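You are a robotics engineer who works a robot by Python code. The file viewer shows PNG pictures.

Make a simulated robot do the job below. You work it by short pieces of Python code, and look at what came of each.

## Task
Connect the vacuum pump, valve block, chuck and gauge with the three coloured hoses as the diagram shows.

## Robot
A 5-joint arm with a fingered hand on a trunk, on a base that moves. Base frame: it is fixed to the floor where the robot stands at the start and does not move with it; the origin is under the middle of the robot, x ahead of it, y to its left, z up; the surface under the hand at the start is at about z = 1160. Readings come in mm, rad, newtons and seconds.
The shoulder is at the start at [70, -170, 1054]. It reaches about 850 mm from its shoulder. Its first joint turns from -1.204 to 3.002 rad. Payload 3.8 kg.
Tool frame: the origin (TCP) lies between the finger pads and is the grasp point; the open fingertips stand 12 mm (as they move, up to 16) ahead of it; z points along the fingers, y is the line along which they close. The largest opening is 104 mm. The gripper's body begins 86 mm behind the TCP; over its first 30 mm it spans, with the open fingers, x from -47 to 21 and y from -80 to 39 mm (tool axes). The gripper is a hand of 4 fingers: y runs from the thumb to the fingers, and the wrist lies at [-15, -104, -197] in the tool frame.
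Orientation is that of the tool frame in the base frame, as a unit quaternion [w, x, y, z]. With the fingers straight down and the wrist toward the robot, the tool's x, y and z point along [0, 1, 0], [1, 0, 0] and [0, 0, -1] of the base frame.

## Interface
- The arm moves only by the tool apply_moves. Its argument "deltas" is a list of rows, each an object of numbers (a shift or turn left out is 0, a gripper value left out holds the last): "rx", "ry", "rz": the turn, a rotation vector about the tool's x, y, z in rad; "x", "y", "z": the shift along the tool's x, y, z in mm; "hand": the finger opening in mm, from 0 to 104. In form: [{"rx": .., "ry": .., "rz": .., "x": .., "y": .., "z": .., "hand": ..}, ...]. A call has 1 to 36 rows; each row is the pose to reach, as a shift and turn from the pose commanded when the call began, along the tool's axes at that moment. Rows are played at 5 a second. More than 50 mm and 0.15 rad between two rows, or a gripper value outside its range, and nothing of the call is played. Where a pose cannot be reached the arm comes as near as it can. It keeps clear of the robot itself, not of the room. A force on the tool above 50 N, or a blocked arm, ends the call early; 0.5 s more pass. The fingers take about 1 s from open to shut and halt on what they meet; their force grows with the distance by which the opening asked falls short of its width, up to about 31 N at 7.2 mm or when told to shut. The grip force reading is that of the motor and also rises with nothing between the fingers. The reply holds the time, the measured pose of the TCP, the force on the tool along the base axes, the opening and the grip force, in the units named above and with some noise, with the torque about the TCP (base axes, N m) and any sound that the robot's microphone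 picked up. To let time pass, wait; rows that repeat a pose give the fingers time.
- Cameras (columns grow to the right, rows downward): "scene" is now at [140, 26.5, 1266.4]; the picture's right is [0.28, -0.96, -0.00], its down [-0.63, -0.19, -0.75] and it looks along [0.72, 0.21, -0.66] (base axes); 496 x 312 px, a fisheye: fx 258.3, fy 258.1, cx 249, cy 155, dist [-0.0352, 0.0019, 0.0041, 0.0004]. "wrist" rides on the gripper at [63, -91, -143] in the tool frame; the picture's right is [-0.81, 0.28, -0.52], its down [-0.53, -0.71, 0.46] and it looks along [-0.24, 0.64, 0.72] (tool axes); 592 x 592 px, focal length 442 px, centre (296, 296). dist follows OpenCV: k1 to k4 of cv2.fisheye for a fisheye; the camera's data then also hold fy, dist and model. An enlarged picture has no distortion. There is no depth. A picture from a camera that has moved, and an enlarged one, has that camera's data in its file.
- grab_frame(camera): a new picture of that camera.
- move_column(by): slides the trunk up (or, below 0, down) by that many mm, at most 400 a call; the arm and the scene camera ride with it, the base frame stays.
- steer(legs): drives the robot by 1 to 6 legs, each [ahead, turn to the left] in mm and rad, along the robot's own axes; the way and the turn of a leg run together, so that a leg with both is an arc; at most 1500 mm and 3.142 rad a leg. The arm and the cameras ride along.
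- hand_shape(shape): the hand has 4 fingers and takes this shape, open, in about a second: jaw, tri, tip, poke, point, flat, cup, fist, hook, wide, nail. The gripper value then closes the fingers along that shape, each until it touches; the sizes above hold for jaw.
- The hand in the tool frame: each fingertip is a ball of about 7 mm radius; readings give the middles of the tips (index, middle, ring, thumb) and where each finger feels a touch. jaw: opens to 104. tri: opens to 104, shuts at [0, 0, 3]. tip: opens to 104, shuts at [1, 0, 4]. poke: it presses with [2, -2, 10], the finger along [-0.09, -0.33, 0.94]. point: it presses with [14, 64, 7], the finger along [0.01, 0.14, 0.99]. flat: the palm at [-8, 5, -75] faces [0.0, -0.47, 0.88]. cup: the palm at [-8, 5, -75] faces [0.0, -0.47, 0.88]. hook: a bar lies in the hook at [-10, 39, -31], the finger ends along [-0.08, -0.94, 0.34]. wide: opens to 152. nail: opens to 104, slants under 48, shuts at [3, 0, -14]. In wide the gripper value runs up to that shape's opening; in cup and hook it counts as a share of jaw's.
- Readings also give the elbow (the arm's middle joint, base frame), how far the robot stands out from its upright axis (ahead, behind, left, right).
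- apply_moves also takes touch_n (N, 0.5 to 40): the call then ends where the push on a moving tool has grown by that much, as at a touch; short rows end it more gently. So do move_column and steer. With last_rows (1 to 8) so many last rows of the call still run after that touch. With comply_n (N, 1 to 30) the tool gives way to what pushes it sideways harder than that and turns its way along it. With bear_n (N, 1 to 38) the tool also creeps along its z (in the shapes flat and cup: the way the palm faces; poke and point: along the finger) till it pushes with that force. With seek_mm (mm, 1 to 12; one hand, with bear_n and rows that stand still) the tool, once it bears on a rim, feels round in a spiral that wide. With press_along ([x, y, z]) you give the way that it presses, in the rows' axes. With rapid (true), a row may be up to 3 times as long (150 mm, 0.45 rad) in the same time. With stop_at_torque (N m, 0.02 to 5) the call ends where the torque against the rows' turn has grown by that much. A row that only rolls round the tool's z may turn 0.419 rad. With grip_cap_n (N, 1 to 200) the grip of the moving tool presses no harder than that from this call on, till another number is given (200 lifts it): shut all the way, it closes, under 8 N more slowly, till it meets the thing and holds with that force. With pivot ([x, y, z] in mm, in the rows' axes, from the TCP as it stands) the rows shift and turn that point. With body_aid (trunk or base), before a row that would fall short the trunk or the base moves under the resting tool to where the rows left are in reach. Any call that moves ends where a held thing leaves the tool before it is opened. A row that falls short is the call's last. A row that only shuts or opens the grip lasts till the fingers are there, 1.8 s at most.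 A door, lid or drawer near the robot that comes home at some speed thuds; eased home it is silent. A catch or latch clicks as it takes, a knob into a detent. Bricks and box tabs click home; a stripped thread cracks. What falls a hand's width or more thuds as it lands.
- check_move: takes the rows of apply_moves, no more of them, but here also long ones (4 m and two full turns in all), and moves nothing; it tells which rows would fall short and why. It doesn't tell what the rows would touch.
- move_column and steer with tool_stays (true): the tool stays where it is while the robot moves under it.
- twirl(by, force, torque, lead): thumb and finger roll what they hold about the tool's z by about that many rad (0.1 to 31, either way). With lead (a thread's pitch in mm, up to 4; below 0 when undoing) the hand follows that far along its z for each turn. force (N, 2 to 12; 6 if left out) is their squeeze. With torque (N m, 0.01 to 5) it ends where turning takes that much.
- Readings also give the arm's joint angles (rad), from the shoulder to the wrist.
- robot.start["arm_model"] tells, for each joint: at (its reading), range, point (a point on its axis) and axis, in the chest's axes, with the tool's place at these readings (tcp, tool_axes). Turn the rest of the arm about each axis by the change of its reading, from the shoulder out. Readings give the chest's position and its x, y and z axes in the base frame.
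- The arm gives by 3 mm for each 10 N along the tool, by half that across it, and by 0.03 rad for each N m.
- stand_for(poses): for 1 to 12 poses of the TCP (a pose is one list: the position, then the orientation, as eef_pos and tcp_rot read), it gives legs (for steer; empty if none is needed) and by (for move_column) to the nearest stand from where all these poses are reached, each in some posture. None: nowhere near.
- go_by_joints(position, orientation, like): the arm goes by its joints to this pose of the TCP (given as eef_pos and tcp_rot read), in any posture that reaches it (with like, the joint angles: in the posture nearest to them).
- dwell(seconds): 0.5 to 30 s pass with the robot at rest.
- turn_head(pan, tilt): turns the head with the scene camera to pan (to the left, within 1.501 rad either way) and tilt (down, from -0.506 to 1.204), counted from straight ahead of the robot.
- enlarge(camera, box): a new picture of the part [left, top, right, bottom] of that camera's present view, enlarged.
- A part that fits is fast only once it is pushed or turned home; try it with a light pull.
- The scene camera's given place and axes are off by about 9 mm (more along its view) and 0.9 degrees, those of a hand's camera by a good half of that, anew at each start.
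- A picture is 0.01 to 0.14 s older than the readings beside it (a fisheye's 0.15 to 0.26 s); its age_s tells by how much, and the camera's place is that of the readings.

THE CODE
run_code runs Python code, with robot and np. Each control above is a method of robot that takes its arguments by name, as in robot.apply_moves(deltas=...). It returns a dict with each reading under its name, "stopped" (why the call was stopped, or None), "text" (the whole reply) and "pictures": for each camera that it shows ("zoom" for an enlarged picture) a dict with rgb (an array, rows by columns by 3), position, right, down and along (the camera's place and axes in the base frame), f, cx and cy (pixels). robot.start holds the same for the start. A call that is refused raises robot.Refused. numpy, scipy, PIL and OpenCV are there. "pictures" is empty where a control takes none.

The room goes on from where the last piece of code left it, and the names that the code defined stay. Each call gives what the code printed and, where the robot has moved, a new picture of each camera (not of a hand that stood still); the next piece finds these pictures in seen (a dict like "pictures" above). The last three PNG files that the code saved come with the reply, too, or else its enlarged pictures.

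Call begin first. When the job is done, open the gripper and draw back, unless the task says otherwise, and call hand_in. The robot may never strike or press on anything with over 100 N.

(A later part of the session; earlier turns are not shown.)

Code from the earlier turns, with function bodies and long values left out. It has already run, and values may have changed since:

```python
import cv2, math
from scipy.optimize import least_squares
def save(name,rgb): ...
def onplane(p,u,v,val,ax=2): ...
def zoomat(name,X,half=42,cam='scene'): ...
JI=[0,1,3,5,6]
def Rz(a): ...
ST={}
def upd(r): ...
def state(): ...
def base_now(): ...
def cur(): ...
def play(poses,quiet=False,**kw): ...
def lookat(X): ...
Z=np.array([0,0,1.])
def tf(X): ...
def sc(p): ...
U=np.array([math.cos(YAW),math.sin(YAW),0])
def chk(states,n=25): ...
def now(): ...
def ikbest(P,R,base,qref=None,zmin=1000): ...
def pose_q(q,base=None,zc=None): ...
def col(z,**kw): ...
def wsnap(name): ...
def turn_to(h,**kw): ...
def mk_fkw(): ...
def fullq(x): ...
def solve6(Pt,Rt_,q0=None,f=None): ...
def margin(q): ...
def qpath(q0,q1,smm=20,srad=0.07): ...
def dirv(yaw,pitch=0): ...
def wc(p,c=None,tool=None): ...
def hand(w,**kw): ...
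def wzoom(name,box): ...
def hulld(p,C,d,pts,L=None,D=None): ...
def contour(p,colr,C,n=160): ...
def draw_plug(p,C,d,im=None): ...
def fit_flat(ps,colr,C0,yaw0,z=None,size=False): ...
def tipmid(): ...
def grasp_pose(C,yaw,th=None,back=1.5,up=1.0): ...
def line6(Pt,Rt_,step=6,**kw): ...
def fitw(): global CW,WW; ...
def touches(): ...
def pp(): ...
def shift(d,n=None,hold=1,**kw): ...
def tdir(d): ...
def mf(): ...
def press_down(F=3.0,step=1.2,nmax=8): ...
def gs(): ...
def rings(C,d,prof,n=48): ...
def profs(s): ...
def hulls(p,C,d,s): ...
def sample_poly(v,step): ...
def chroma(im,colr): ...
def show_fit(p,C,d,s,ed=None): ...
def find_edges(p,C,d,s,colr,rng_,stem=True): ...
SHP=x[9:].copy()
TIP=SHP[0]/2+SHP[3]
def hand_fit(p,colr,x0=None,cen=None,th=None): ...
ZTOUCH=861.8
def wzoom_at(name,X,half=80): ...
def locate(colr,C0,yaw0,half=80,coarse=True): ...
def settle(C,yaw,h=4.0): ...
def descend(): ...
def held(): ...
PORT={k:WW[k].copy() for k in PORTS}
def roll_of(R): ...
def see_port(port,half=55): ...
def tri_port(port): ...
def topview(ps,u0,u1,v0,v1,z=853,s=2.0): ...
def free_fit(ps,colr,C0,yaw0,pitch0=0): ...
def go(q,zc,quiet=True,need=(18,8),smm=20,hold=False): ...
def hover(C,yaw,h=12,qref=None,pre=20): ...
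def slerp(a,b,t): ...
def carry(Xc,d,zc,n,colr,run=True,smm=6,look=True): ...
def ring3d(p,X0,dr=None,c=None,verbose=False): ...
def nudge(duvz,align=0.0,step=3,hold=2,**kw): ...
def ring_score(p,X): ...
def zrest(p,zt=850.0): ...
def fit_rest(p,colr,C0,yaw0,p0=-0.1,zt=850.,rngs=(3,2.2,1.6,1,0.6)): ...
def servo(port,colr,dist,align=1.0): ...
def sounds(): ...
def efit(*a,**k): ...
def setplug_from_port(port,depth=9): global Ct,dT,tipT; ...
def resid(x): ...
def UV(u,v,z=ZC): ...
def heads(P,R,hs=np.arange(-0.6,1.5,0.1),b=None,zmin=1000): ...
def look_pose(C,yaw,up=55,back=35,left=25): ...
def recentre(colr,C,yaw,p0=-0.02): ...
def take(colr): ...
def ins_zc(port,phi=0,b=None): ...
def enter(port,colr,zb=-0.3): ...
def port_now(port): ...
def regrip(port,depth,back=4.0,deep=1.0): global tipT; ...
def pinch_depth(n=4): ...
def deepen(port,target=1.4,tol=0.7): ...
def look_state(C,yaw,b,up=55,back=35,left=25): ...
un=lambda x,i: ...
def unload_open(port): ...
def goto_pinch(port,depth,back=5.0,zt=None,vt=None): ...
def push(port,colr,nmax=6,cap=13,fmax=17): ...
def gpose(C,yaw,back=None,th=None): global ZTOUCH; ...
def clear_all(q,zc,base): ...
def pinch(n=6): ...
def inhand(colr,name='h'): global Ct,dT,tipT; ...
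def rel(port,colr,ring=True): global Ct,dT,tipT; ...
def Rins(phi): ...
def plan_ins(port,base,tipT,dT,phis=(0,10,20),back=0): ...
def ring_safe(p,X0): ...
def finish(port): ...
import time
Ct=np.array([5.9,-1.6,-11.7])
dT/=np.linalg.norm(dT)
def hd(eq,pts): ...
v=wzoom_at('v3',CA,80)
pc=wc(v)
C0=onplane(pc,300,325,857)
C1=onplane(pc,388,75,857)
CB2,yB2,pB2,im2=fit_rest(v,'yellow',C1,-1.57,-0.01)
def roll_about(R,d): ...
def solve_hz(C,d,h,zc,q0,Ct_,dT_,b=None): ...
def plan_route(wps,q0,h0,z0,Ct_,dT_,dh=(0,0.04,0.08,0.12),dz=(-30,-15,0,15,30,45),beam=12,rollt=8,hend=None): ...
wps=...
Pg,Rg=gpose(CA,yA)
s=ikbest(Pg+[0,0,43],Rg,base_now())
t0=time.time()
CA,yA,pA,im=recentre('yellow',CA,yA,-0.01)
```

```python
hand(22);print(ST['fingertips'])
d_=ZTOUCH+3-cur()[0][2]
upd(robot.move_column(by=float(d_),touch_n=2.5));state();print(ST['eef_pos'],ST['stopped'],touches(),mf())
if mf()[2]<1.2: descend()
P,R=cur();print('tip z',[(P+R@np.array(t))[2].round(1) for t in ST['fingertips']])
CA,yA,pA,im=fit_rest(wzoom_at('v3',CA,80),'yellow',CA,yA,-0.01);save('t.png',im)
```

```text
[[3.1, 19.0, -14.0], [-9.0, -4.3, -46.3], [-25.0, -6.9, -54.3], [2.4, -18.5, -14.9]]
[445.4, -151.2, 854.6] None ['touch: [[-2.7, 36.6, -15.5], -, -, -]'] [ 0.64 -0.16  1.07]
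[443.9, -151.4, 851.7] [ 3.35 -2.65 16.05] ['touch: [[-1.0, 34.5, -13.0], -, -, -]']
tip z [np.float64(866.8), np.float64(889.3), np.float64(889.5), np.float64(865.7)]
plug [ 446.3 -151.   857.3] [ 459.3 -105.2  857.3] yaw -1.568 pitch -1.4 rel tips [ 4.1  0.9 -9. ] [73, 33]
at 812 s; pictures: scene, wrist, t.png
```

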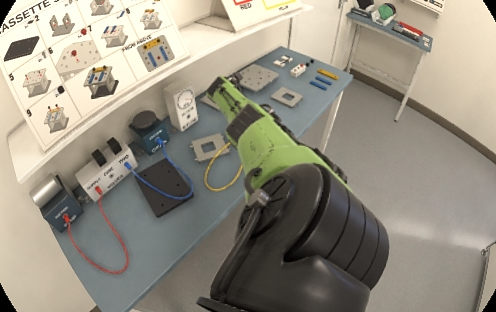

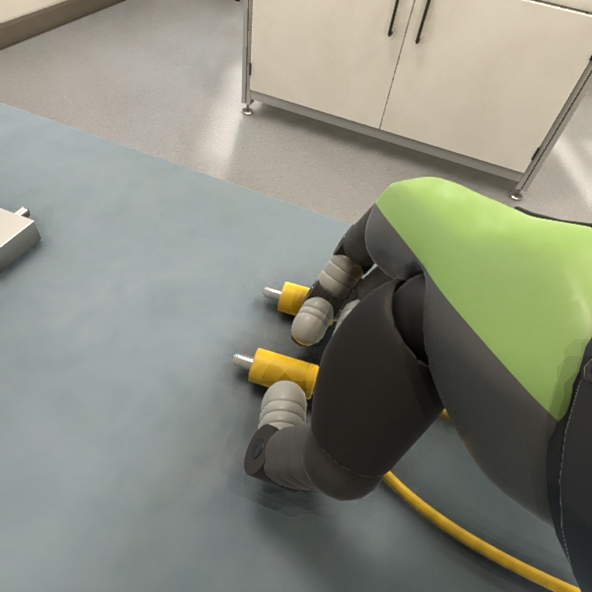

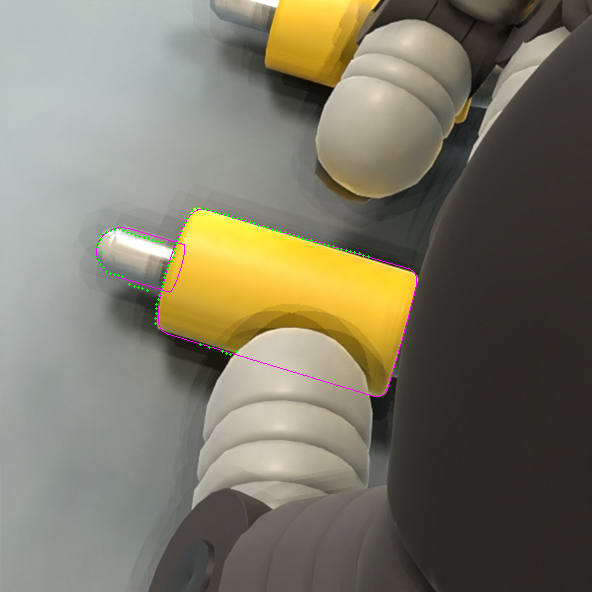

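```python
upd(robot.move_column(by=42));state();print(ST['eef_pos'],mf(),touches())
upd(robot.hand_shape(shape='tip'));hand(22);state();print(ST['fingertips'],ST['eef_pos'])
v=wzoom_at('v3',(CA+CB2)/2,110);CA,yA,pA,im=fit_rest(v,'yellow',CA,yA,-0.01);CB,yB,pB,im2=fit_rest(v,'yellow',CB2,yB2,-0.01)
save('t.png',np.hstack([im,im2]))
```

```text
[445.4, -152.0, 885.1] [ 0.16  0.19 -0.02] []
[[1.1, 18.6, 4.3], [-8.3, -3.7, -46.6], [-26.1, -6.7, -56.2], [0.3, -18.9, 2.6]] [445.2, -151.9, 885.1]
plug [ 446.6 -150.2  857.2] [ 459.5 -104.4  857.2] yaw -1.564 pitch -0.9 rel tips [ -3.9   1.3 -25.1] [44, 35]
plug [ 405.5 -150.6  857. ] [ 418.6 -109.   857. ] yaw -1.546 pitch -0.0 rel tips [ -4.4 -39.8 -25.3] [22, 36]
at 818 s; pictures: scene, wrist, t.png
```

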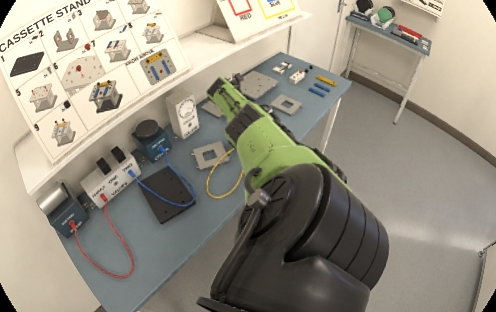

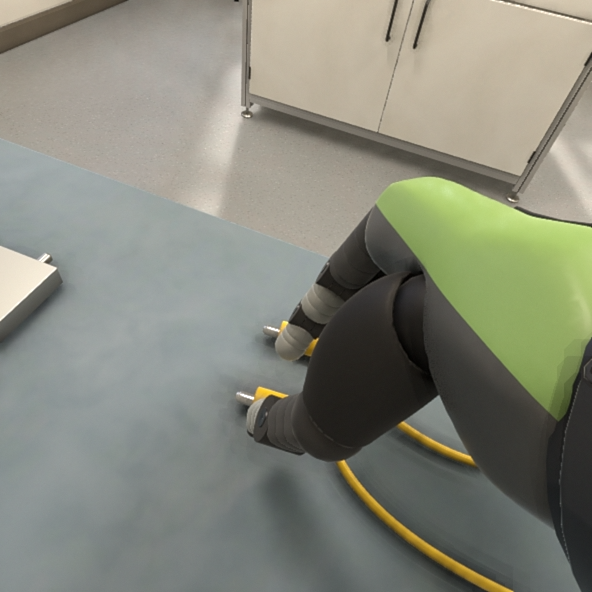

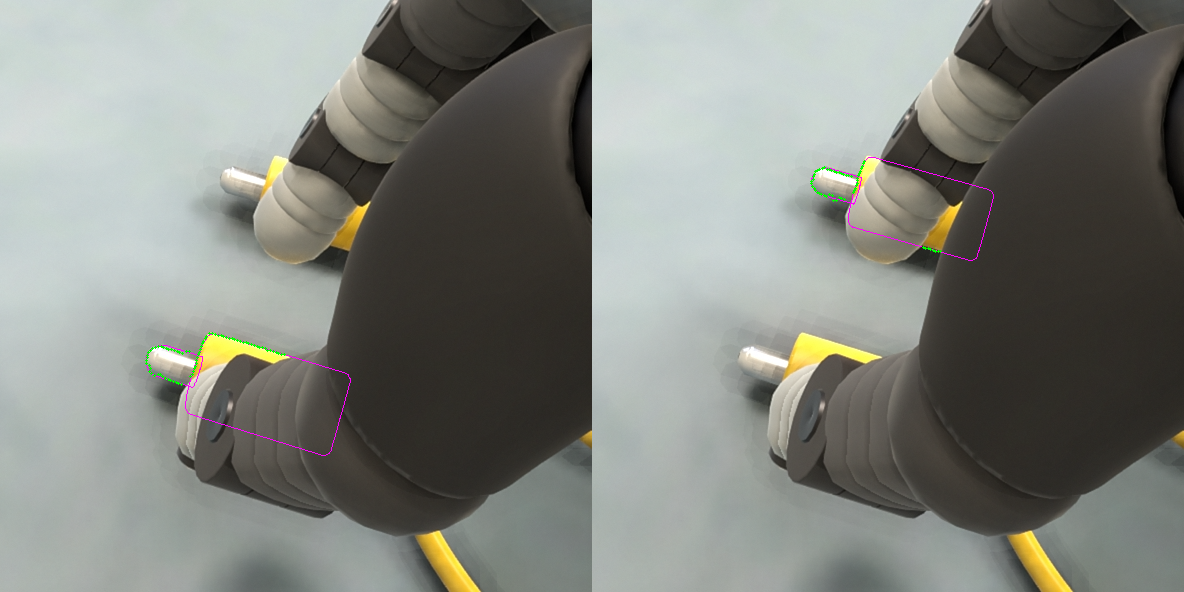

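```python
P,R=cur();q,dz,e=solve6(P+Rz(yA)@np.array([-6.5,0,0]),R);f=mk_fkw();play([f(q)]*3,quiet=True);state()
P,R=cur();print('rel',(Rz(yA).T@(CA-P-R@tipmid())).round(1))
upd(robot.move_column(by=float(860.0-(P+R@tipmid())[2]),touch_n=2.5));state();P,R=cur();print('tips',(P+R@tipmid()).round(1),ST['stopped'],touches(),mf())
assert abs(mf()[2])<1.5
for w_ in (36,46,56,66,76):
    upd(robot.apply_moves(deltas=[{'hand':w_-6},{'hand':w_-3},{'hand':w_}],touch_n=4));print(w_,ST['gripper_width'],touches(),ST['ft_force'],ST['stopped'])
    if ST['stopped']: break
upd(robot.move_column(by=25));state()
```

```text
rel [  2.3   2.2 -15.7]
tips [ 443.  -147.2  860.2] None [] [ 0.1  -0.01  0.74]
36 35.3 ['touch: [-, -, -, [-6.7, -30.0, 10.1]]'] [-0.6, 0.1, 0.4] None
46 47.1 ['touch: [-, -, -, [-6.3, -33.6, 10.7]]'] [0.0, -0.5, 0.2] None
56 54.8 [] [-0.4, 0.5, 0.1] None
66 65.9 [] [0.4, -0.2, 0.8] None
76 76.0 [] [0.0, 0.9, 0.0] None
at 829 s; pictures: scene, wrist
```

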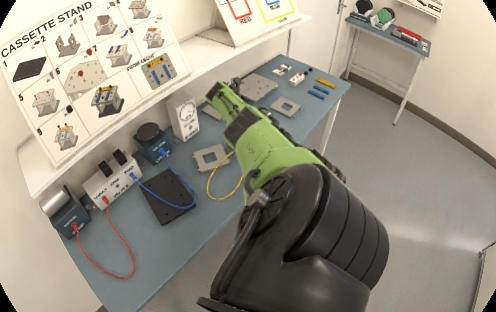

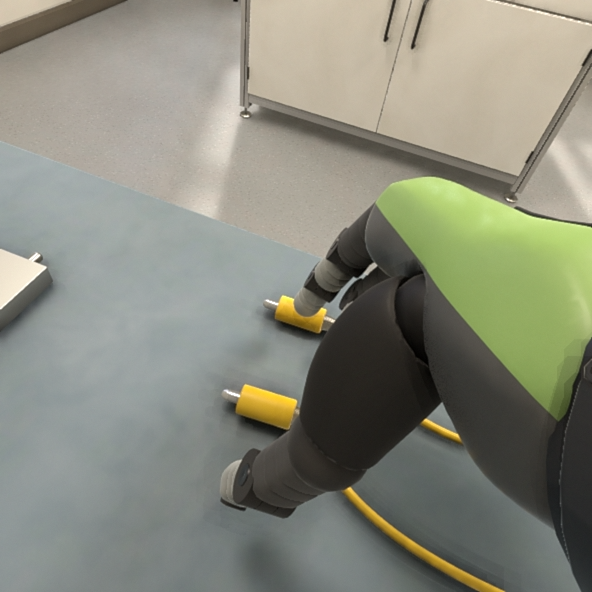

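```python
v=wzoom('v3',[205,270,365,430]);pc=wc(v)
CA,yA,pA,im=fit_rest(v,'yellow',CA,yA,-0.01);CB,yB,pB,im2=fit_rest(v,'yellow',onplane(pc,(300-205)*3.7,(314-270)*3.7,857),yB,-0.01)
upd(robot.hand_shape(shape='nail'));hand(24);print(ST['fingertips'])
def descend():
    for i in range(9):
        d=ZTOUCH-1.0-cur()[0][2]
        r=upd(robot.move_column(by=float(np.clip(d,-2.5,-1.2))));state();f=mf();print(ST['eef_pos'],f,touches())
        if f[2]>1.0: break
hover(CA,yA,h=11,pre=12)
CA,yA,pA,im3=recentre('yellow',CA,yA,-0.01);save('t.png',np.hstack([im2,im3]));print(tf(cur()[0]),ZTOUCH,touches(),mf())
```

```text
plug [ 445.7 -149.3  857.4] [ 458.5 -103.6  857.4] yaw -1.577 pitch -1.9 rel tips [  3.4   1.4 -26.9] [84, 33]
plug [ 386.7 -148.9  857.1] [ 399.8 -109.2  857.1] yaw -1.616 pitch -0.5 rel tips [  5.7 -57.4 -27.1] [68, 34]
[[2.9, 20.2, -14.1], [-8.3, -3.7, -46.6], [-26.1, -6.7, -56.2], [1.4, -19.9, -15.3]]
hover q [ 0.62  0.85  0.47 -1.73  2.74] 1275 margin 0.26
hover err [ 0.2 -1.8 13.1] [0.1 0.  0. ] None
plug [ 444.3 -150.2  857.4] [ 457.2 -104.7  857.4] yaw -1.569 pitch -1.7 rel tips [  3.4  -1.9 -15.8] [75, 34]
plug [ 446.1 -149.9  857.3] [ 458.9 -104.2  857.3] yaw -1.566 pitch -1.3 rel tips [  3.4  -0.8 -17. ] [75, 33]
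[ 459.5   -105.708  860.   ] 845.8401410582335 [] [-0.08 -0.01 -0.02]
at 839 s; pictures: scene, wrist, t.png
```

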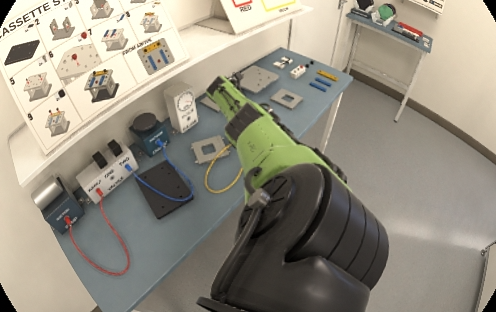

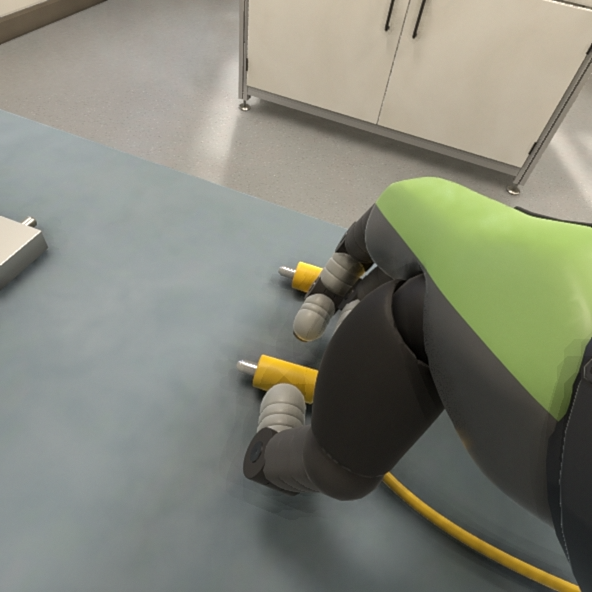

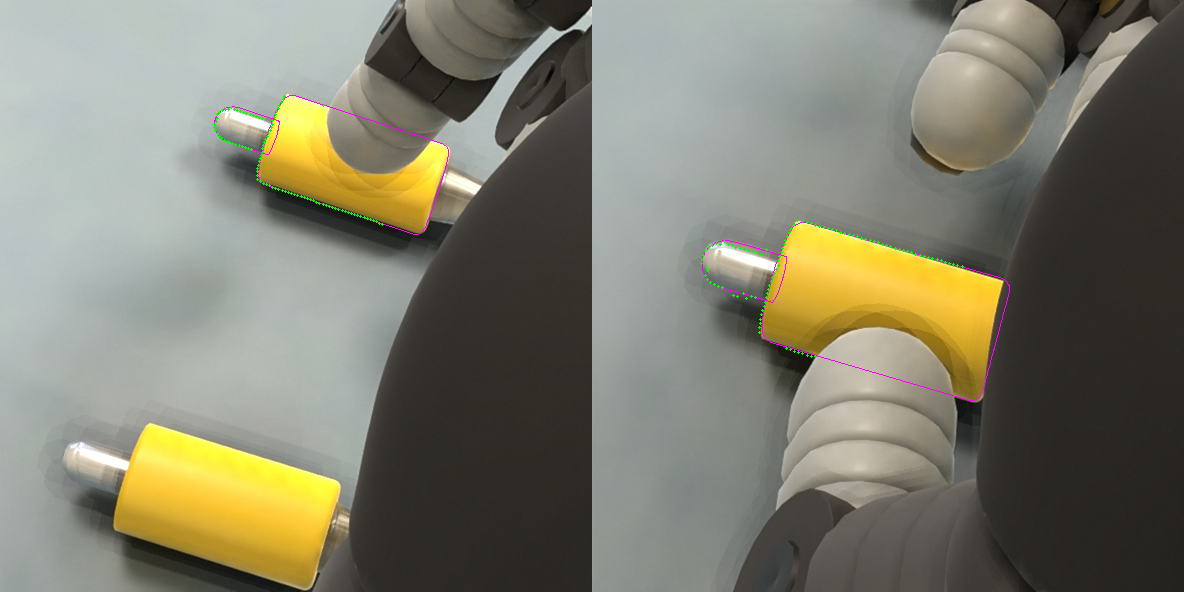

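```python
upd(robot.move_column(by=float(ZTOUCH+3-cur()[0][2]),touch_n=2.5));state();print(ST['eef_pos'],ST['stopped'],touches(),mf())
if mf()[2]<0.9: descend()
P,R=cur();print('tip z',[(P+R@np.array(t))[2].round(1) for t in ST['fingertips']])
CA,yA,pA,im=fit_rest(wzoom_at('v3',CA,80),'yellow',CA,yA,-0.01);save('t.png',im)
```

```text
[445.3, -152.3, 847.2] None [] [ 0.32 -0.11  0.52]
[444.9, -152.6, 846.0] [ 0.01 -0.02 -0.12] []
[445.2, -151.6, 844.2] [-0.22 -0.22  0.33] ['touch: [-, -, -, [-1.4, -22.2, -7.0]]']
[445.7, -152.4, 844.0] [-0.38  0.38  1.8 ] ['touch: [[-2.9, 19.2, -8.4], -, -, [-1.6, -21.9, -7.2]]']
tip z [np.float64(858.1), np.float64(882.3), np.float64(883.2), np.float64(858.5)]
plug [ 445.9 -150.7  857.4] [ 458.8 -105.   857.4] yaw -1.566 pitch -1.8 rel tips [ 2.5  0.4 -0.9] [73, 34]
at 844 s; pictures: scene, wrist, t.png
```

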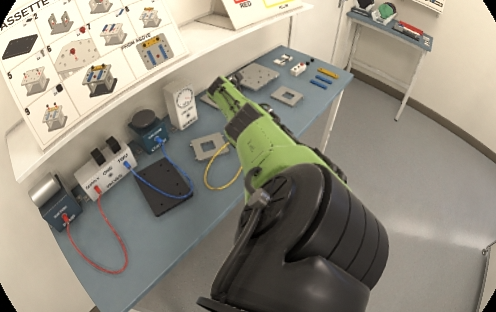

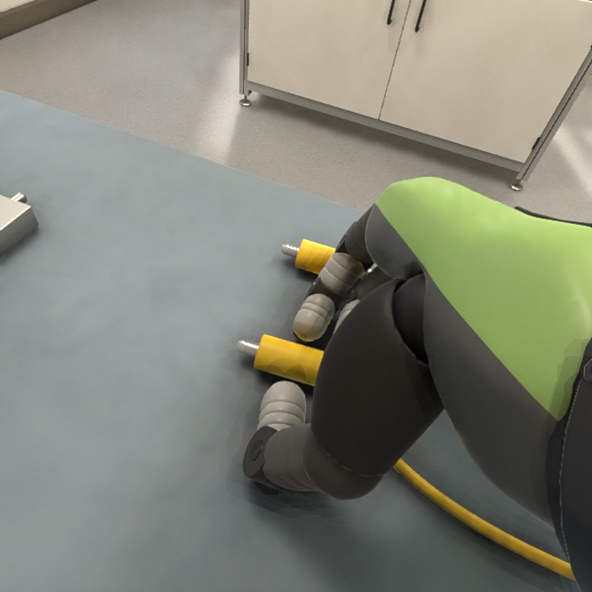

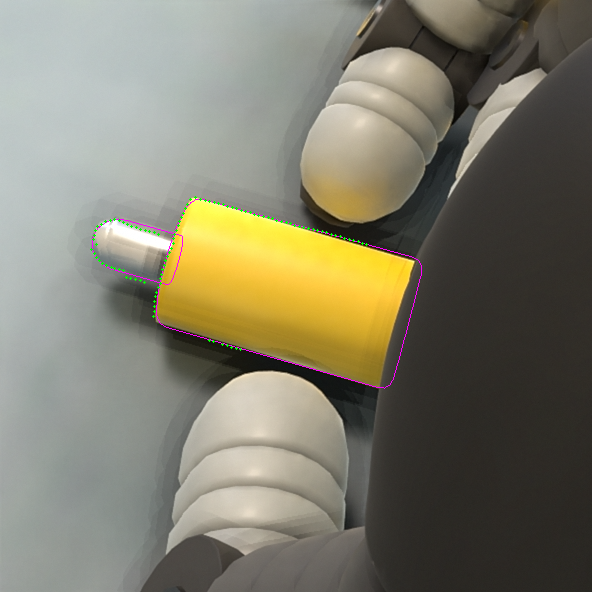

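```python
upd(robot.apply_moves(deltas=[{'hand':0}]*3,grip_cap_n=7));gs();state()
upd(robot.move_column(by=10,touch_n=20));held()
upd(robot.apply_moves(deltas=[{'hand':0}]*2,grip_cap_n=10));gs()
upd(robot.move_column(by=32,touch_n=20));held()
im1=inhand('yellow');print(mf(),ST['eef_pos'],ST['chest position']);save('t.png',im1)
```

```text
w 11.4 F 3.8 [2.7, 10.9, -14.3] [3.0, -13.2, -16.0] ['touch: [[1.5, 7.7, -12.1], -, -, [2.6, -8.7, -15.1]]'] None
w 9.5 F 3.8 [3.7, 10.8, -14.5] [2.9, -13.7, -15.5] ['touch: [[2.2, 5.7, -13.6], -, -, [2.3, -8.3, -13.9]]'] None
w 8.2 F 4.3 [4.4, 11.3, -13.6] [2.9, -13.7, -15.5] ['touch: [[2.6, 5.5, -12.7], -, -, [2.2, -7.6, -13.3]]'] None
w 8.1 F 4.8 [4.4, 11.3, -13.6] [2.9, -13.7, -15.5] ['touch: [[2.5, 6.2, -12.9], -, -, [1.9, -7.5, -13.9]]'] None
C [  4.4   -1.35 -11.49] ahead of pinch 2.6 yaw 3.2 pitch -0.1 sd [0.5 0.7] tip [24.36 -2.58 -1.69]
[ 0.25  0.   -0.14] [445.8, -152.0, 885.6] [40.0, 491.9, 1302.3]
at 852 s; pictures: scene, wrist, t.png
```

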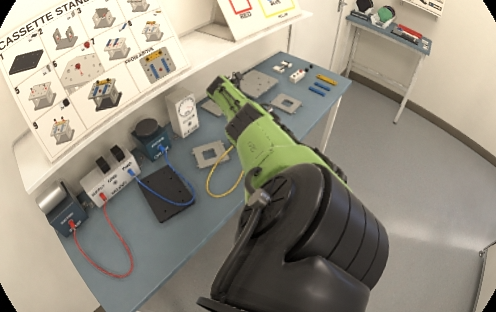

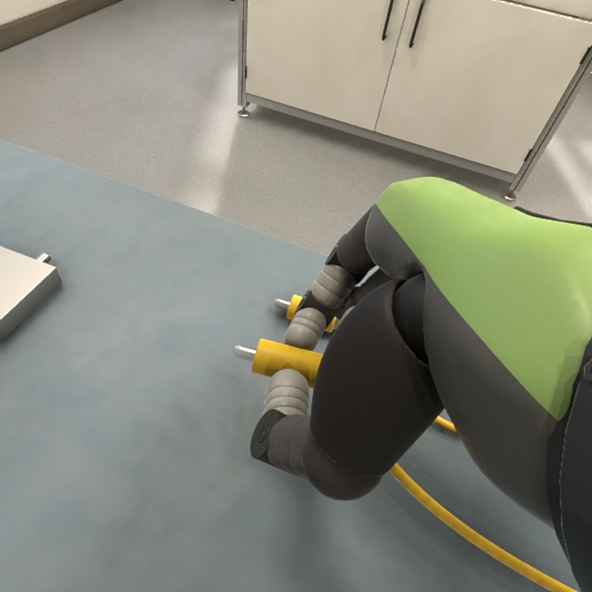

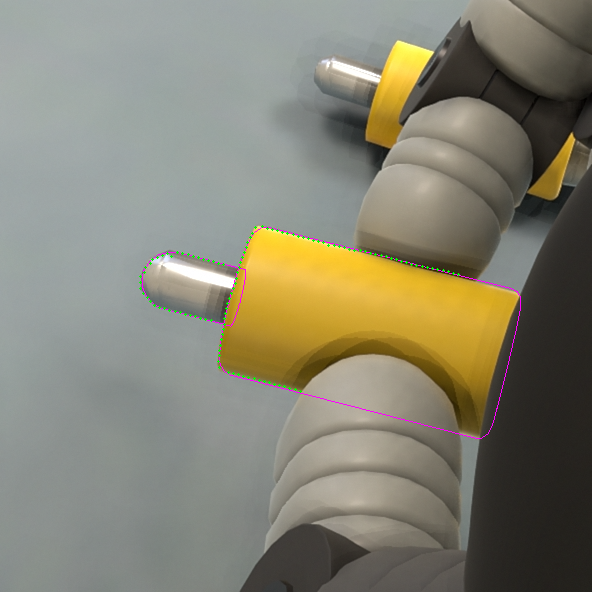

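```python
wps=[(UV(*c[:3]),c[3]) for c in [(460,-75,908,-1.4),(462,-35,918,-1.2),(468,10,928,-1.0),(476,60,936,-0.8),(485,110,940,-0.62),(497,160,940,-0.47),(510,210,940,-0.34),(525,260,938,-0.23),(540,310,935,-0.15),(557,355,928,-0.1),(580,387,915,-0.1),(616,387,895,-0.1)]]
route=plan_route(wps,ST['joint angles'],base_now()[2],ST['chest position'][2],Ct,dT,rollt=8)
def step_to(C1,yw1,z1,h1,colr,nsub=3,smm=6):
    P,R=cur();C0=P+R@Ct;d0=R@dT;z0=ST['chest position'][2];h0=base_now()[2]
    if abs(h1-h0)<0.02 and abs(z1-z0)<16: nsub=1
    for i in range(1,nsub+1):
        t=i/nsub;C=C0+(C1-C0)*t;d=slerp(d0,dirv(yw1),t);zi=z0+(z1-z0)*t;hi=h0+(h1-h0)*t
        if abs(h1-h0)<0.02: hi=base_now()[2]
        s0=now();q,e,rl,bb=solve_hz(C,d,hi,zi,s0[0],Ct,dT);assert e<0.1 and margin(q)>0.04,(e,q)
        up=zi>s0[1]
        sts=[s0,(q,s0[1],s0[2]),(q,zi,s0[2]),(q,zi,bb)] if up else [s0,(q,s0[1],s0[2]),(q,s0[1],bb),(q,zi,bb)]
        w=chk(sts,5);assert w[0][0]>12 and w[1][0]>12,w
        r=play(qpath(s0[0],q,smm=smm,srad=0.004*smm),quiet=True);assert not r['stopped'],r['stopped']
        if abs(zi-ST['chest position'][2])>2: r=col(zi,touch_n=15);assert not r['stopped'],r['stopped']
        if abs(hi-base_now()[2])>0.008: r=turn_to(hi,touch_n=15);assert not r['stopped'],r['stopped']
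        t_=np.array(ST['fingertips']);assert t_[0,1]-t_[3,1]>19,'lost'
    im=inhand(colr);P,R=cur();print('   at',tf(P+R@Ct).round(0),'h %.2f'%base_now()[2],'F',tf(mf()).round(1),ST['grip_force']);return im
def follow(i0,i1,colr):
    for k in range(i0,i1):
        q,z,h,rl,cl=route[k+1];im=step_to(wps[k][0],wps[k][1],z,h,colr)
    return im
im=follow(0,3,'yellow');save('t.png',im)
```

```text
[460. -75. 908.] yaw -1.40 [ 0.47  0.79  0.65 -1.76  2.74] 1347 h 0.18 roll -3 (46, 47, 'shelf', 'table')
[462. -35. 918.] yaw -1.20 [ 0.27  0.72  0.92 -1.77  2.74] 1392 h 0.18 roll -3 (45, 57, 'shelf', 'table')
[468.  10. 928.] yaw -1.00 [ 0.12  0.66  1.13 -1.68  2.73] 1437 h 0.18 roll 1 (51, 67, 'shelf', 'table')
[476.  60. 936.] yaw -0.80 [ 0.    0.63  1.35 -1.63  2.69] 1452 h 0.18 roll 6 (46, 75, 'shelf', 'table')
[485. 110. 940.] yaw -0.62 [-0.06  0.59  1.52 -1.59  2.61] 1452 h 0.18 roll 11 (44, 79, 'shelf', 'table')
[497. 160. 940.] yaw -0.47 [-0.18  0.63  1.61 -1.59  2.64] 1452 h 0.30 roll 9 (42, 79, 'shelf', 'table')
[510. 210. 940.] yaw -0.34 [-0.23  0.63  1.68 -1.58  2.63] 1452 h 0.38 roll 9 (39, 79, 'shelf', 'table')
[525. 260. 938.] yaw -0.23 [-0.28  0.64  1.7  -1.58  2.67] 1452 h 0.50 roll 8 (37, 77, 'shelf', 'table')
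[540. 310. 935.] yaw -0.15 [-0.28  0.63  1.71 -1.57  2.67] 1452 h 0.58 roll 9 (34, 74, 'shelf', 'table')
[557. 355. 928.] yaw -0.10 [-0.29  0.64  1.66 -1.58  2.72] 1452 h 0.70 roll 7 (40, 67, 'shelf', 'table')
[580. 387. 915.] yaw -0.10 [-0.18  0.62  1.64 -1.64  2.66] 1422 h 0.70 roll 9 (50, 54, 'shelf', 'table')
[616. 387. 895.] yaw -0.10 [-0.08  0.64  1.54 -1.63  2.6 ] 1392 h 0.70 roll 7 (49, 34, 'shelf', 'table')
C [  4.42  -1.48 -12.12] ahead of pinch 2.0 yaw 2.2 pitch -0.1 sd [0.5 0.7] tip [24.4  -2.33 -2.32]
   at [461. -74. 906.] h 0.18 F [ 0.2 -0.  -0.1] 4.3
C [  4.9   -1.29 -11.76] ahead of pinch 2.1 yaw 1.1 pitch 1.3 sd [0.5 0.7] tip [25.14 -1.7  -2.47]
   at [462. -36. 917.] h 0.18 F [ 0.2  0.1 -0. ] 4.6
C [  5.05  -1.5  -12.27] ahead of pinch 2.2 yaw 1.4 pitch 2.6 sd [0.5 0.8] tip [25.48 -2.03 -3.41]
   at [468.  10. 927.] h 0.18 F [0.1 0.2 0.2] 4.3
at 881 s; pictures: scene, wrist, t.png
```

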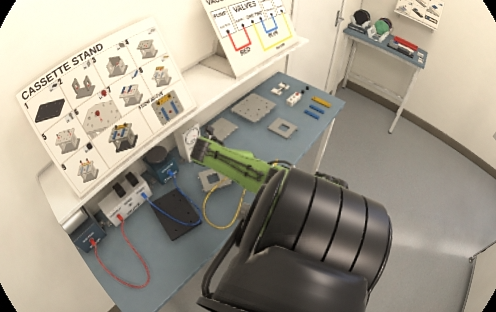

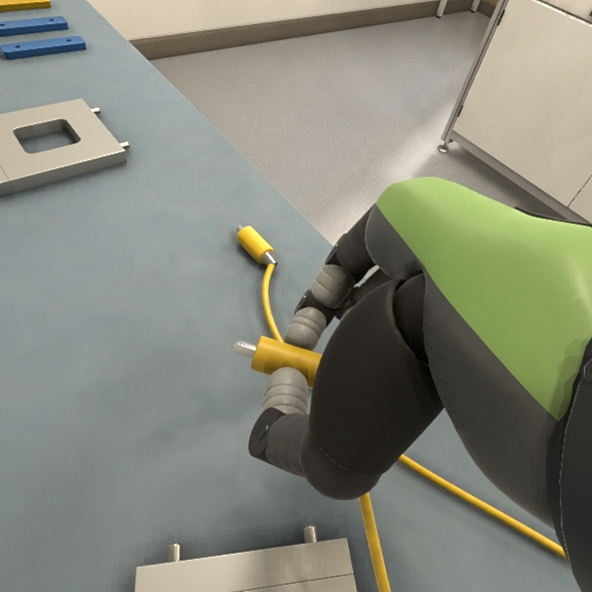

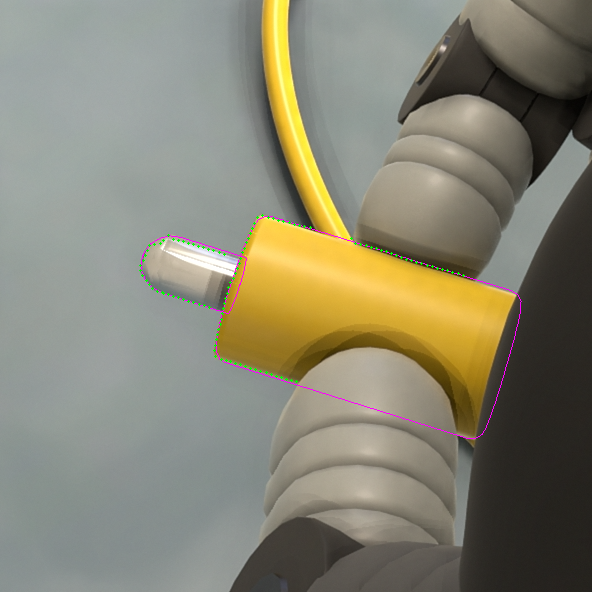

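```python
im=follow(3,6,'yellow');lookat(UV(450,200,860));z_=zoomat('y',UV(450,200,860),70);save('t.png',z_['rgb'])
```

```text
C [  4.59  -1.8  -12.45] ahead of pinch 1.6 yaw 3.8 pitch 1.1 sd [0.5 0.7] tip [24.74 -3.26 -3.08]
   at [476.  61. 936.] h 0.18 F [-0.3  0.3 -0.1] 4.4
C [  4.97  -2.21 -12.6 ] ahead of pinch 2.1 yaw -0.3 pitch 3.1 sd [0.4 0.6] tip [25.49 -2.1  -3.95]
   at [486. 109. 941.] h 0.18 F [-0.2 -0.2 -0.2] 4.5
C [  4.39  -1.63 -12.67] ahead of pinch 2.4 yaw 7.2 pitch 4.9 sd [0.4 0.6] tip [25.02 -4.4  -4.73]
   at [496. 160. 940.] h 0.30 F [-0.1  0.3 -0.3] 5.1
at 899 s; pictures: scene, wrist, t.png
```

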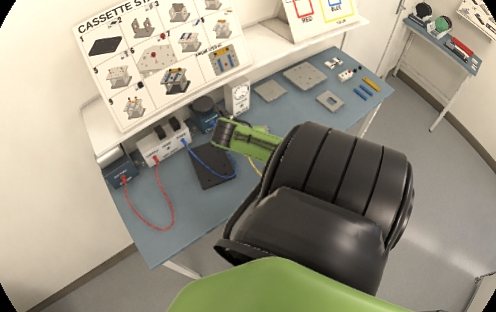

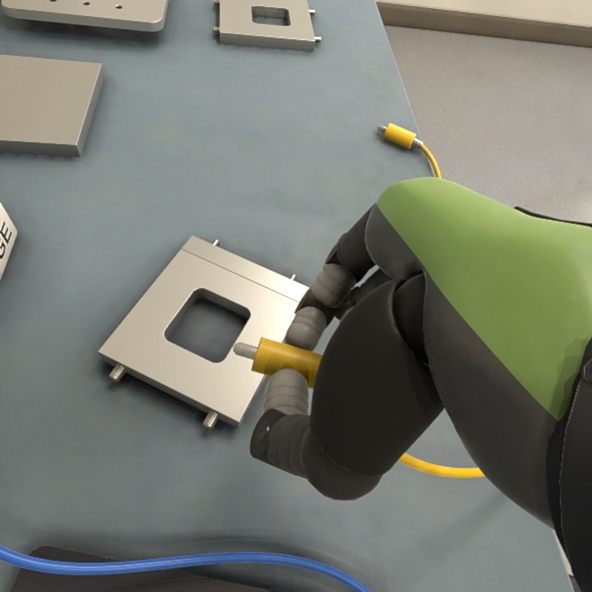

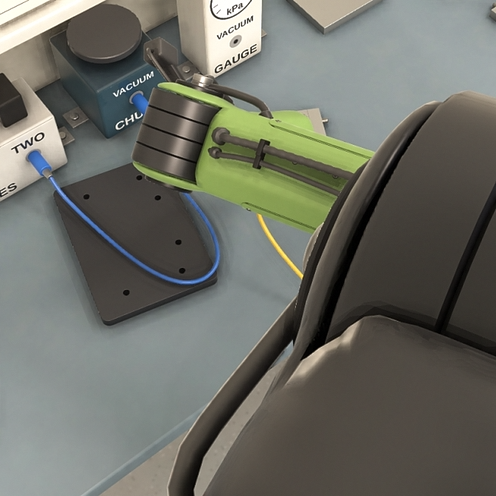

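```python
state();p=wsnap('w');pc=wc(p)
for nm,px,z in [('B',(399,135),857),('cone',(419,143),856),('hose',(438,177),853),('edge',(376,0),850),('edge',(420,135),850),('edge',(556,540),850),('edge',(574,590),850)]: print(nm,tf(onplane(pc,*px,z)).round(0))
v=wzoom('v',[360,90,480,210]);save('t.png',v['rgb'])
tv=topview([pc],250,700,-260,330,z=853,s=1.5)[0];save('t2.png',tv)
print(tf(mf()))
```

```text
B [ 368. -104.  857.]
cone [350. -96. 856.]
hose [341. -55. 853.]
edge [ 339. -386.  850.]
edge [ 342. -116.  850.]
edge [344. 224. 850.]
edge [343. 246. 850.]
[-0.287  0.051 -0.25 ]
at 899 s; pictures: scene, wrist, t.png, t2.png
```

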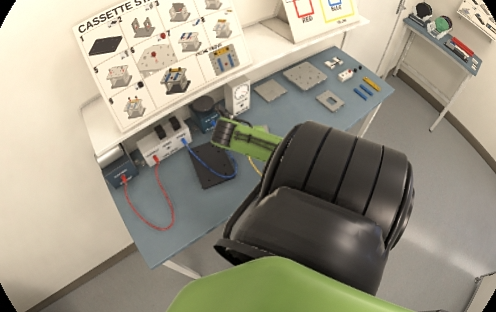

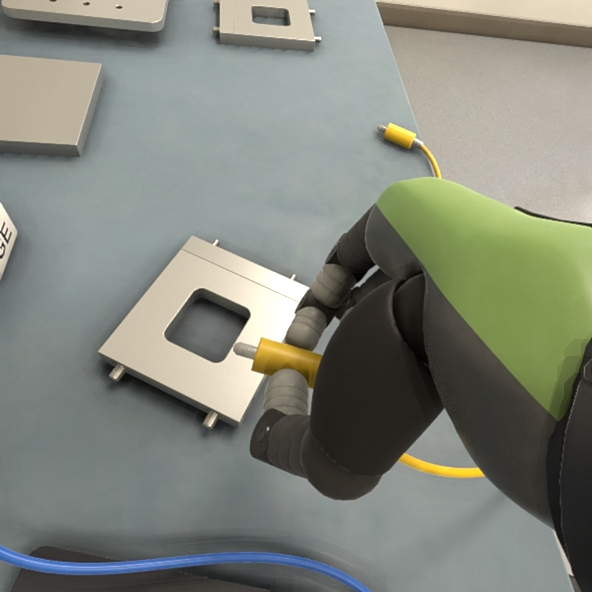

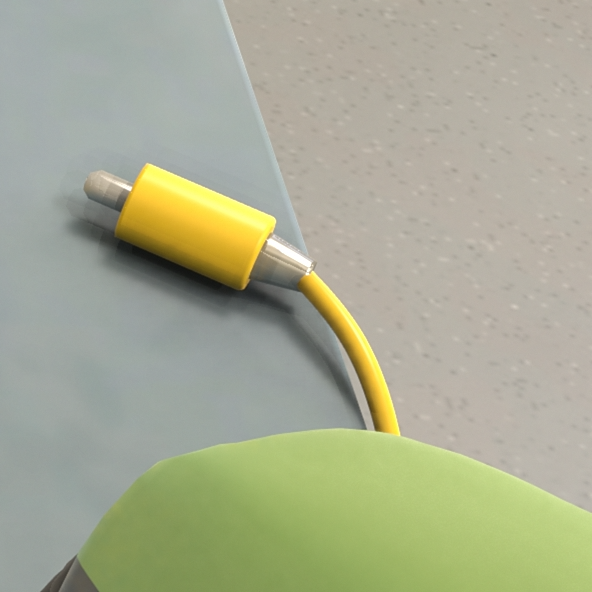

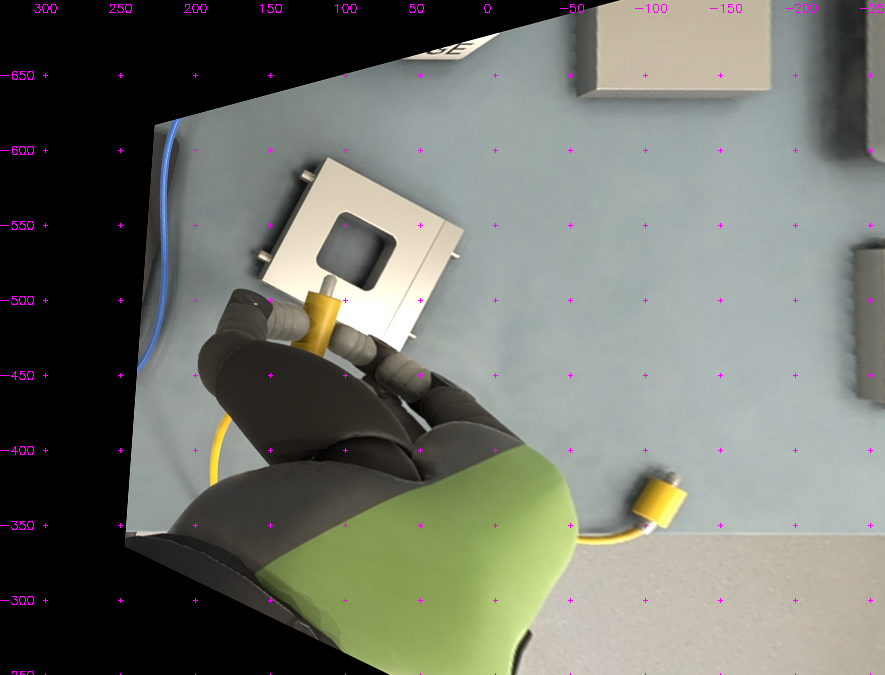

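```python
wps=[(UV(*c[:3]),c[3]) for c in [(520,150,934,-0.4),(545,130,926,-0.3),(570,105,917,-0.22),(595,80,907,-0.15),(616,59,896,-0.1)]]
route=plan_route(wps,ST['joint angles'],base_now()[2],ST['chest position'][2],Ct,dT,dh=(0,),dz=(-30,-15,0,15),rollt=4)
q=route[-1][0]
for zc in (1330,1360,1390,1420):
    qq,e,rl,bb=solve_hz(PORT['gauge']-(TIP-9)*U,U,base_now()[2],zc,q,Ct,dT);print(zc,qq[JI].round(2),round(e,2),round(rl),clear_all(qq,zc,bb))
```

```text
[520. 150. 934.] yaw -0.40 [-0.04  0.63  1.48 -1.66  2.48] 1439 h 0.30 roll 4 (39, 73, 'shelf', 'table')
[545. 130. 926.] yaw -0.30 [-0.01  0.65  1.37 -1.52  2.38] 1439 h 0.30 roll 4 (42, 65, 'shelf', 'table')
[570. 105. 917.] yaw -0.22 [ 0.05  0.67  1.21 -1.36  2.27] 1439 h 0.30 roll 3 (36, 56, 'shelf', 'table')
[595.  80. 907.] yaw -0.15 [ 0.12  0.7   1.08 -1.25  2.17] 1424 h 0.30 roll 2 (36, 46, 'shelf', 'table')
[616.  59. 896.] yaw -0.10 [ 0.17  0.74  1.02 -1.2   2.08] 1394 h 0.30 roll 0 (34, 35, 'gauge', 'table')
1330 [ 0.27  0.78  1.08 -1.33  2.  ] 0.0 -1 (12, 3, 'gauge', 'gauge')
1360 [ 0.3   0.75  0.96 -1.23  2.  ] 0.0 1 (12, 3, 'gauge', 'gauge')
1390 [ 0.35  0.71  0.81 -1.11  1.99] 0.0 3 (12, 3, 'gauge', 'gauge')
1420 [ 0.43  0.68  0.59 -0.95  1.96] 0.0 6 (12, 3, 'gauge', 'gauge')
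at 899 s; pictures: none, as the robot has not moved
```

```python
ims=[];XB=UV(368,-104,857)
for k in range(3):
    im=follow(k,k+1,'yellow');ims.append(cv2.resize(wzoom_at('b',XB,150)['rgb'],(450,450)))
save('t.png',np.hstack(ims))
```

```text
C [  4.51  -1.56 -12.31] ahead of pinch 2.3 yaw 3.5 pitch 4.3 sd [0.4 0.6] tip [25.18 -2.9  -4.11]
   at [521. 149. 933.] h 0.30 F [ 0.1  0.1 -0.4] 4.9
C [  4.55  -1.84 -12.59] ahead of pinch 2.5 yaw 3.5 pitch 4.5 sd [0.4 0.6] tip [25.23 -3.2  -4.45]
   at [546. 131. 925.] h 0.30 F [-0.4  0.4  0.2] 4.9
C [  4.36  -1.6  -12.06] ahead of pinch 2.4 yaw 2.8 pitch 4.1 sd [0.5 0.7] tip [25.   -2.69 -3.76]
   at [570. 106. 917.] h 0.30 F [ 0.3  0.3 -0.3] 4.8
at 910 s; pictures: scene, wrist, t.png
```

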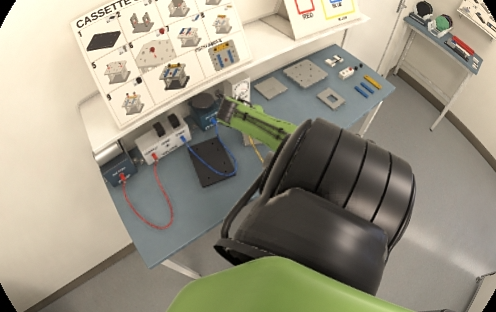

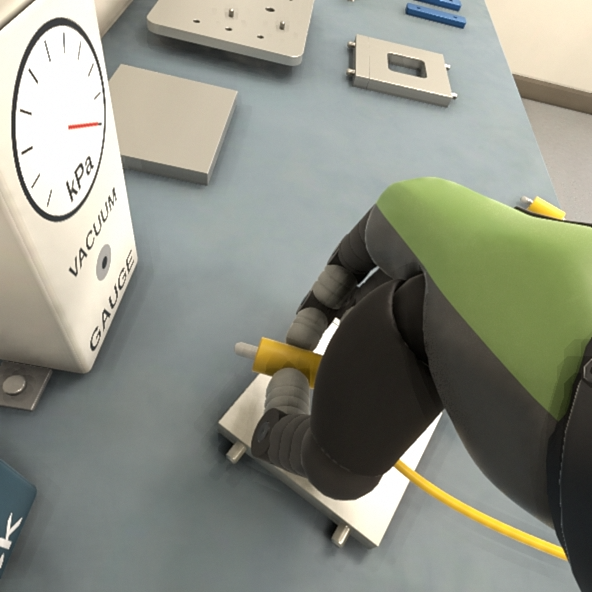

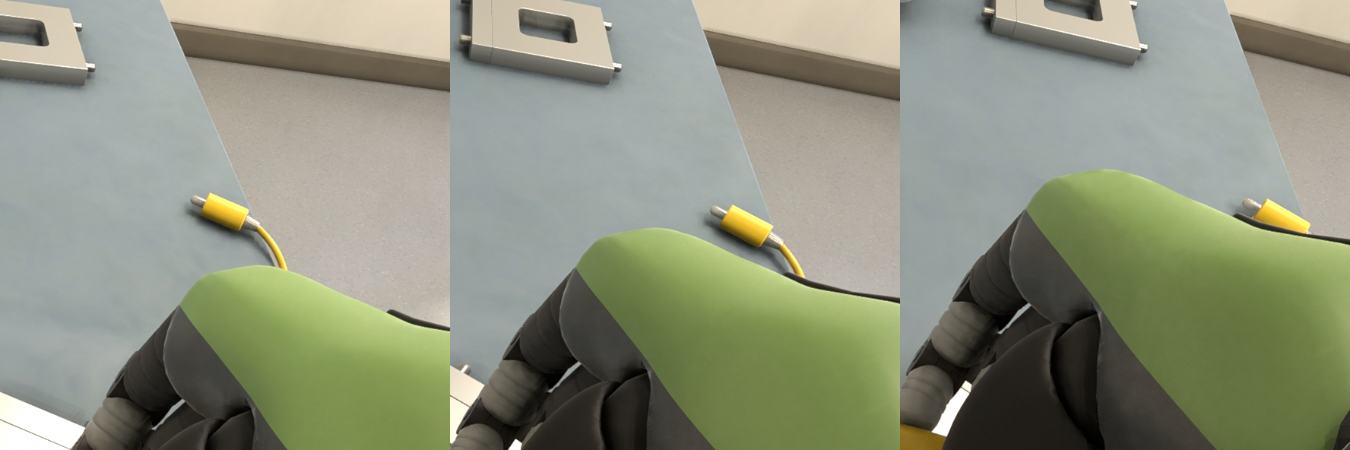

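```python
state();v=wzoom('v',[500,165,590,255]);pc=wc(v)
C0=onplane(pc,(547-500)*6.58,(210-165)*6.58,857);print(tf(C0))
CB,yB,pB,im=fit_rest(v,'yellow',C0,-0.6,0.0);save('t.png',im)
pw=wc(wsnap('w'));print(tf(onplane(pw,556,190,850)),tf(onplane(pw,513,75,850)))
```

```text
[ 363.184 -109.986  857.   ]
plug [ 350.9 -147.1  859.8] [ 364.  -110.9  859.8] yaw -0.571 pitch -14.5 rel tips [ -83.3 -286.1  -59.3] [56, 33]
[ 338.961 -151.543  850.   ] [ 337.648 -361.928  850.   ]
at 911 s; pictures: scene, wrist, t.png
```

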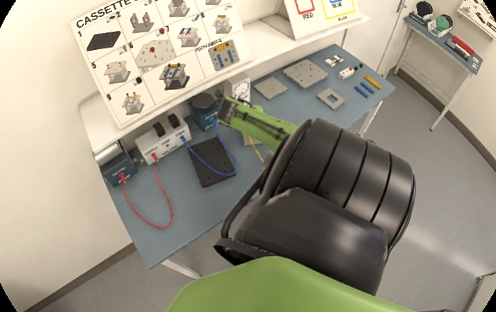

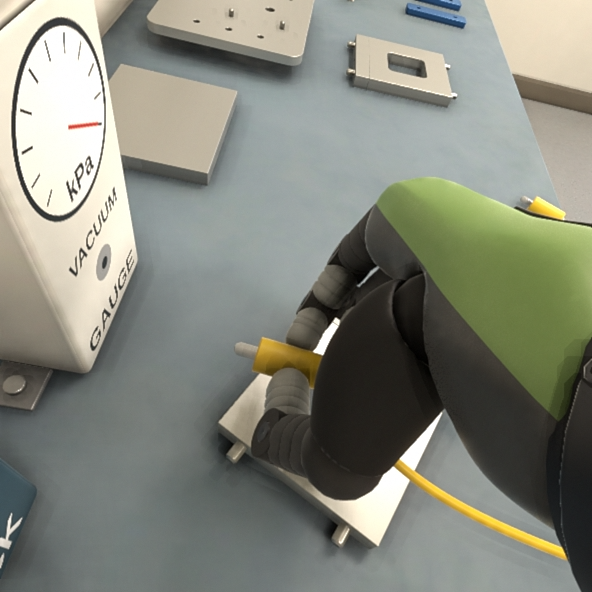

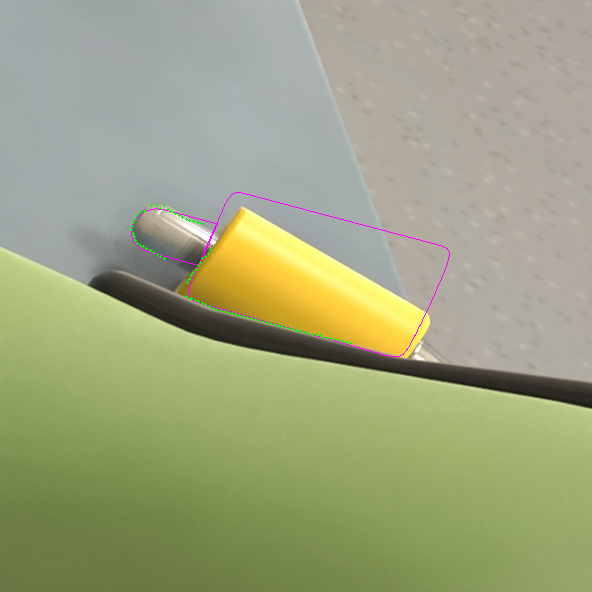

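```python
pts=np.array([(243,208),(290,235),(340,264),(390,293),(428,316),(215,243),(190,275)],float)
def rs(x):
    C=np.array([x[0],x[1],857.]);hs=hulls(pc,C,dirv(x[2]),SHP)
    return np.r_[hd(hs[0][1],pts),hd(hs[1][1],np.array([(133,232.),(160,206.),(195,222.)]))]
s=least_squares(rs,[C0[0],C0[1]+3,-0.6],x_scale=[1,1,.05]);CB=np.array([s.x[0],s.x[1],857]);yB=s.x[2];print(tf(CB),yB,s.fun.round(1))
save('t.png',show_fit(pc,CB,dirv(yB),SHP))
print(tf(onplane(pc,298,0,850)),tf(onplane(pc,400,280,850)))
```

```text
[ 365.672 -106.553  857.   ] -0.6734620628456338 [ 2.9 -0.9 -0.5 -0.   1.  -1.8 -2.   2.4  0.3  0. ]
[ 340.273 -187.756  850.   ] [ 340.943 -127.346  850.   ]
at 911 s; pictures: t.png
```

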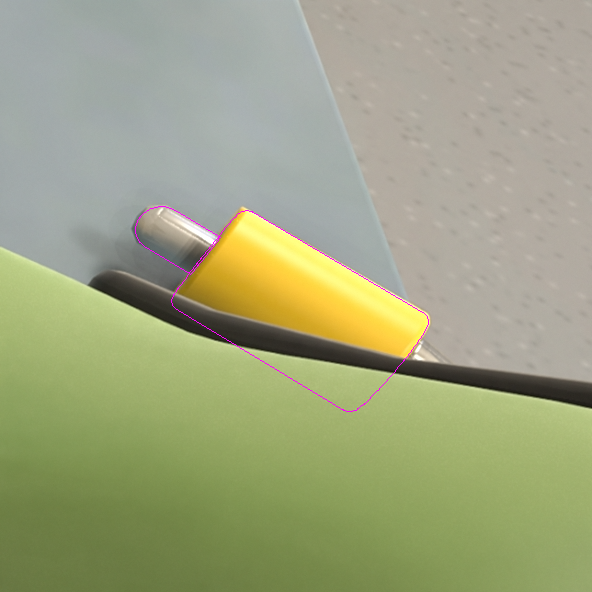

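```python
im=follow(3,5,'yellow')
RB=[145,270,325,450]
e,X,im,ok=rel('gauge','yellow');save('t.png',im)
```

```text
C [  4.38  -1.91 -12.18] ahead of pinch 2.4 yaw 2.2 pitch 4.1 sd [0.5 0.7] tip [25.03 -2.78 -3.86]
   at [596.  82. 907.] h 0.30 F [-0.1 -0.2 -0.2] 4.7
C [  4.4   -1.86 -12.06] ahead of pinch 2.3 yaw 2.7 pitch 4.8 sd [0.5 0.7] tip [25.14 -2.9  -4.02]
   at [618.  60. 894.] h 0.30 F [-0.1 -0.1 -0.7] 4.3
C [  4.37  -1.58 -11.77] ahead of pinch 2.5 yaw 3.4 pitch 5.5 sd [0.4 0.6] tip [25.2  -2.9  -3.98]
   port [663.   59.5 895.4] tip-port [-23.    0.6  -1.3] dir yaw 1.0 pitch 1.4 F [-0.1 -0.   0.1] roll -1
at 925 s; pictures: scene, wrist, t.png
```

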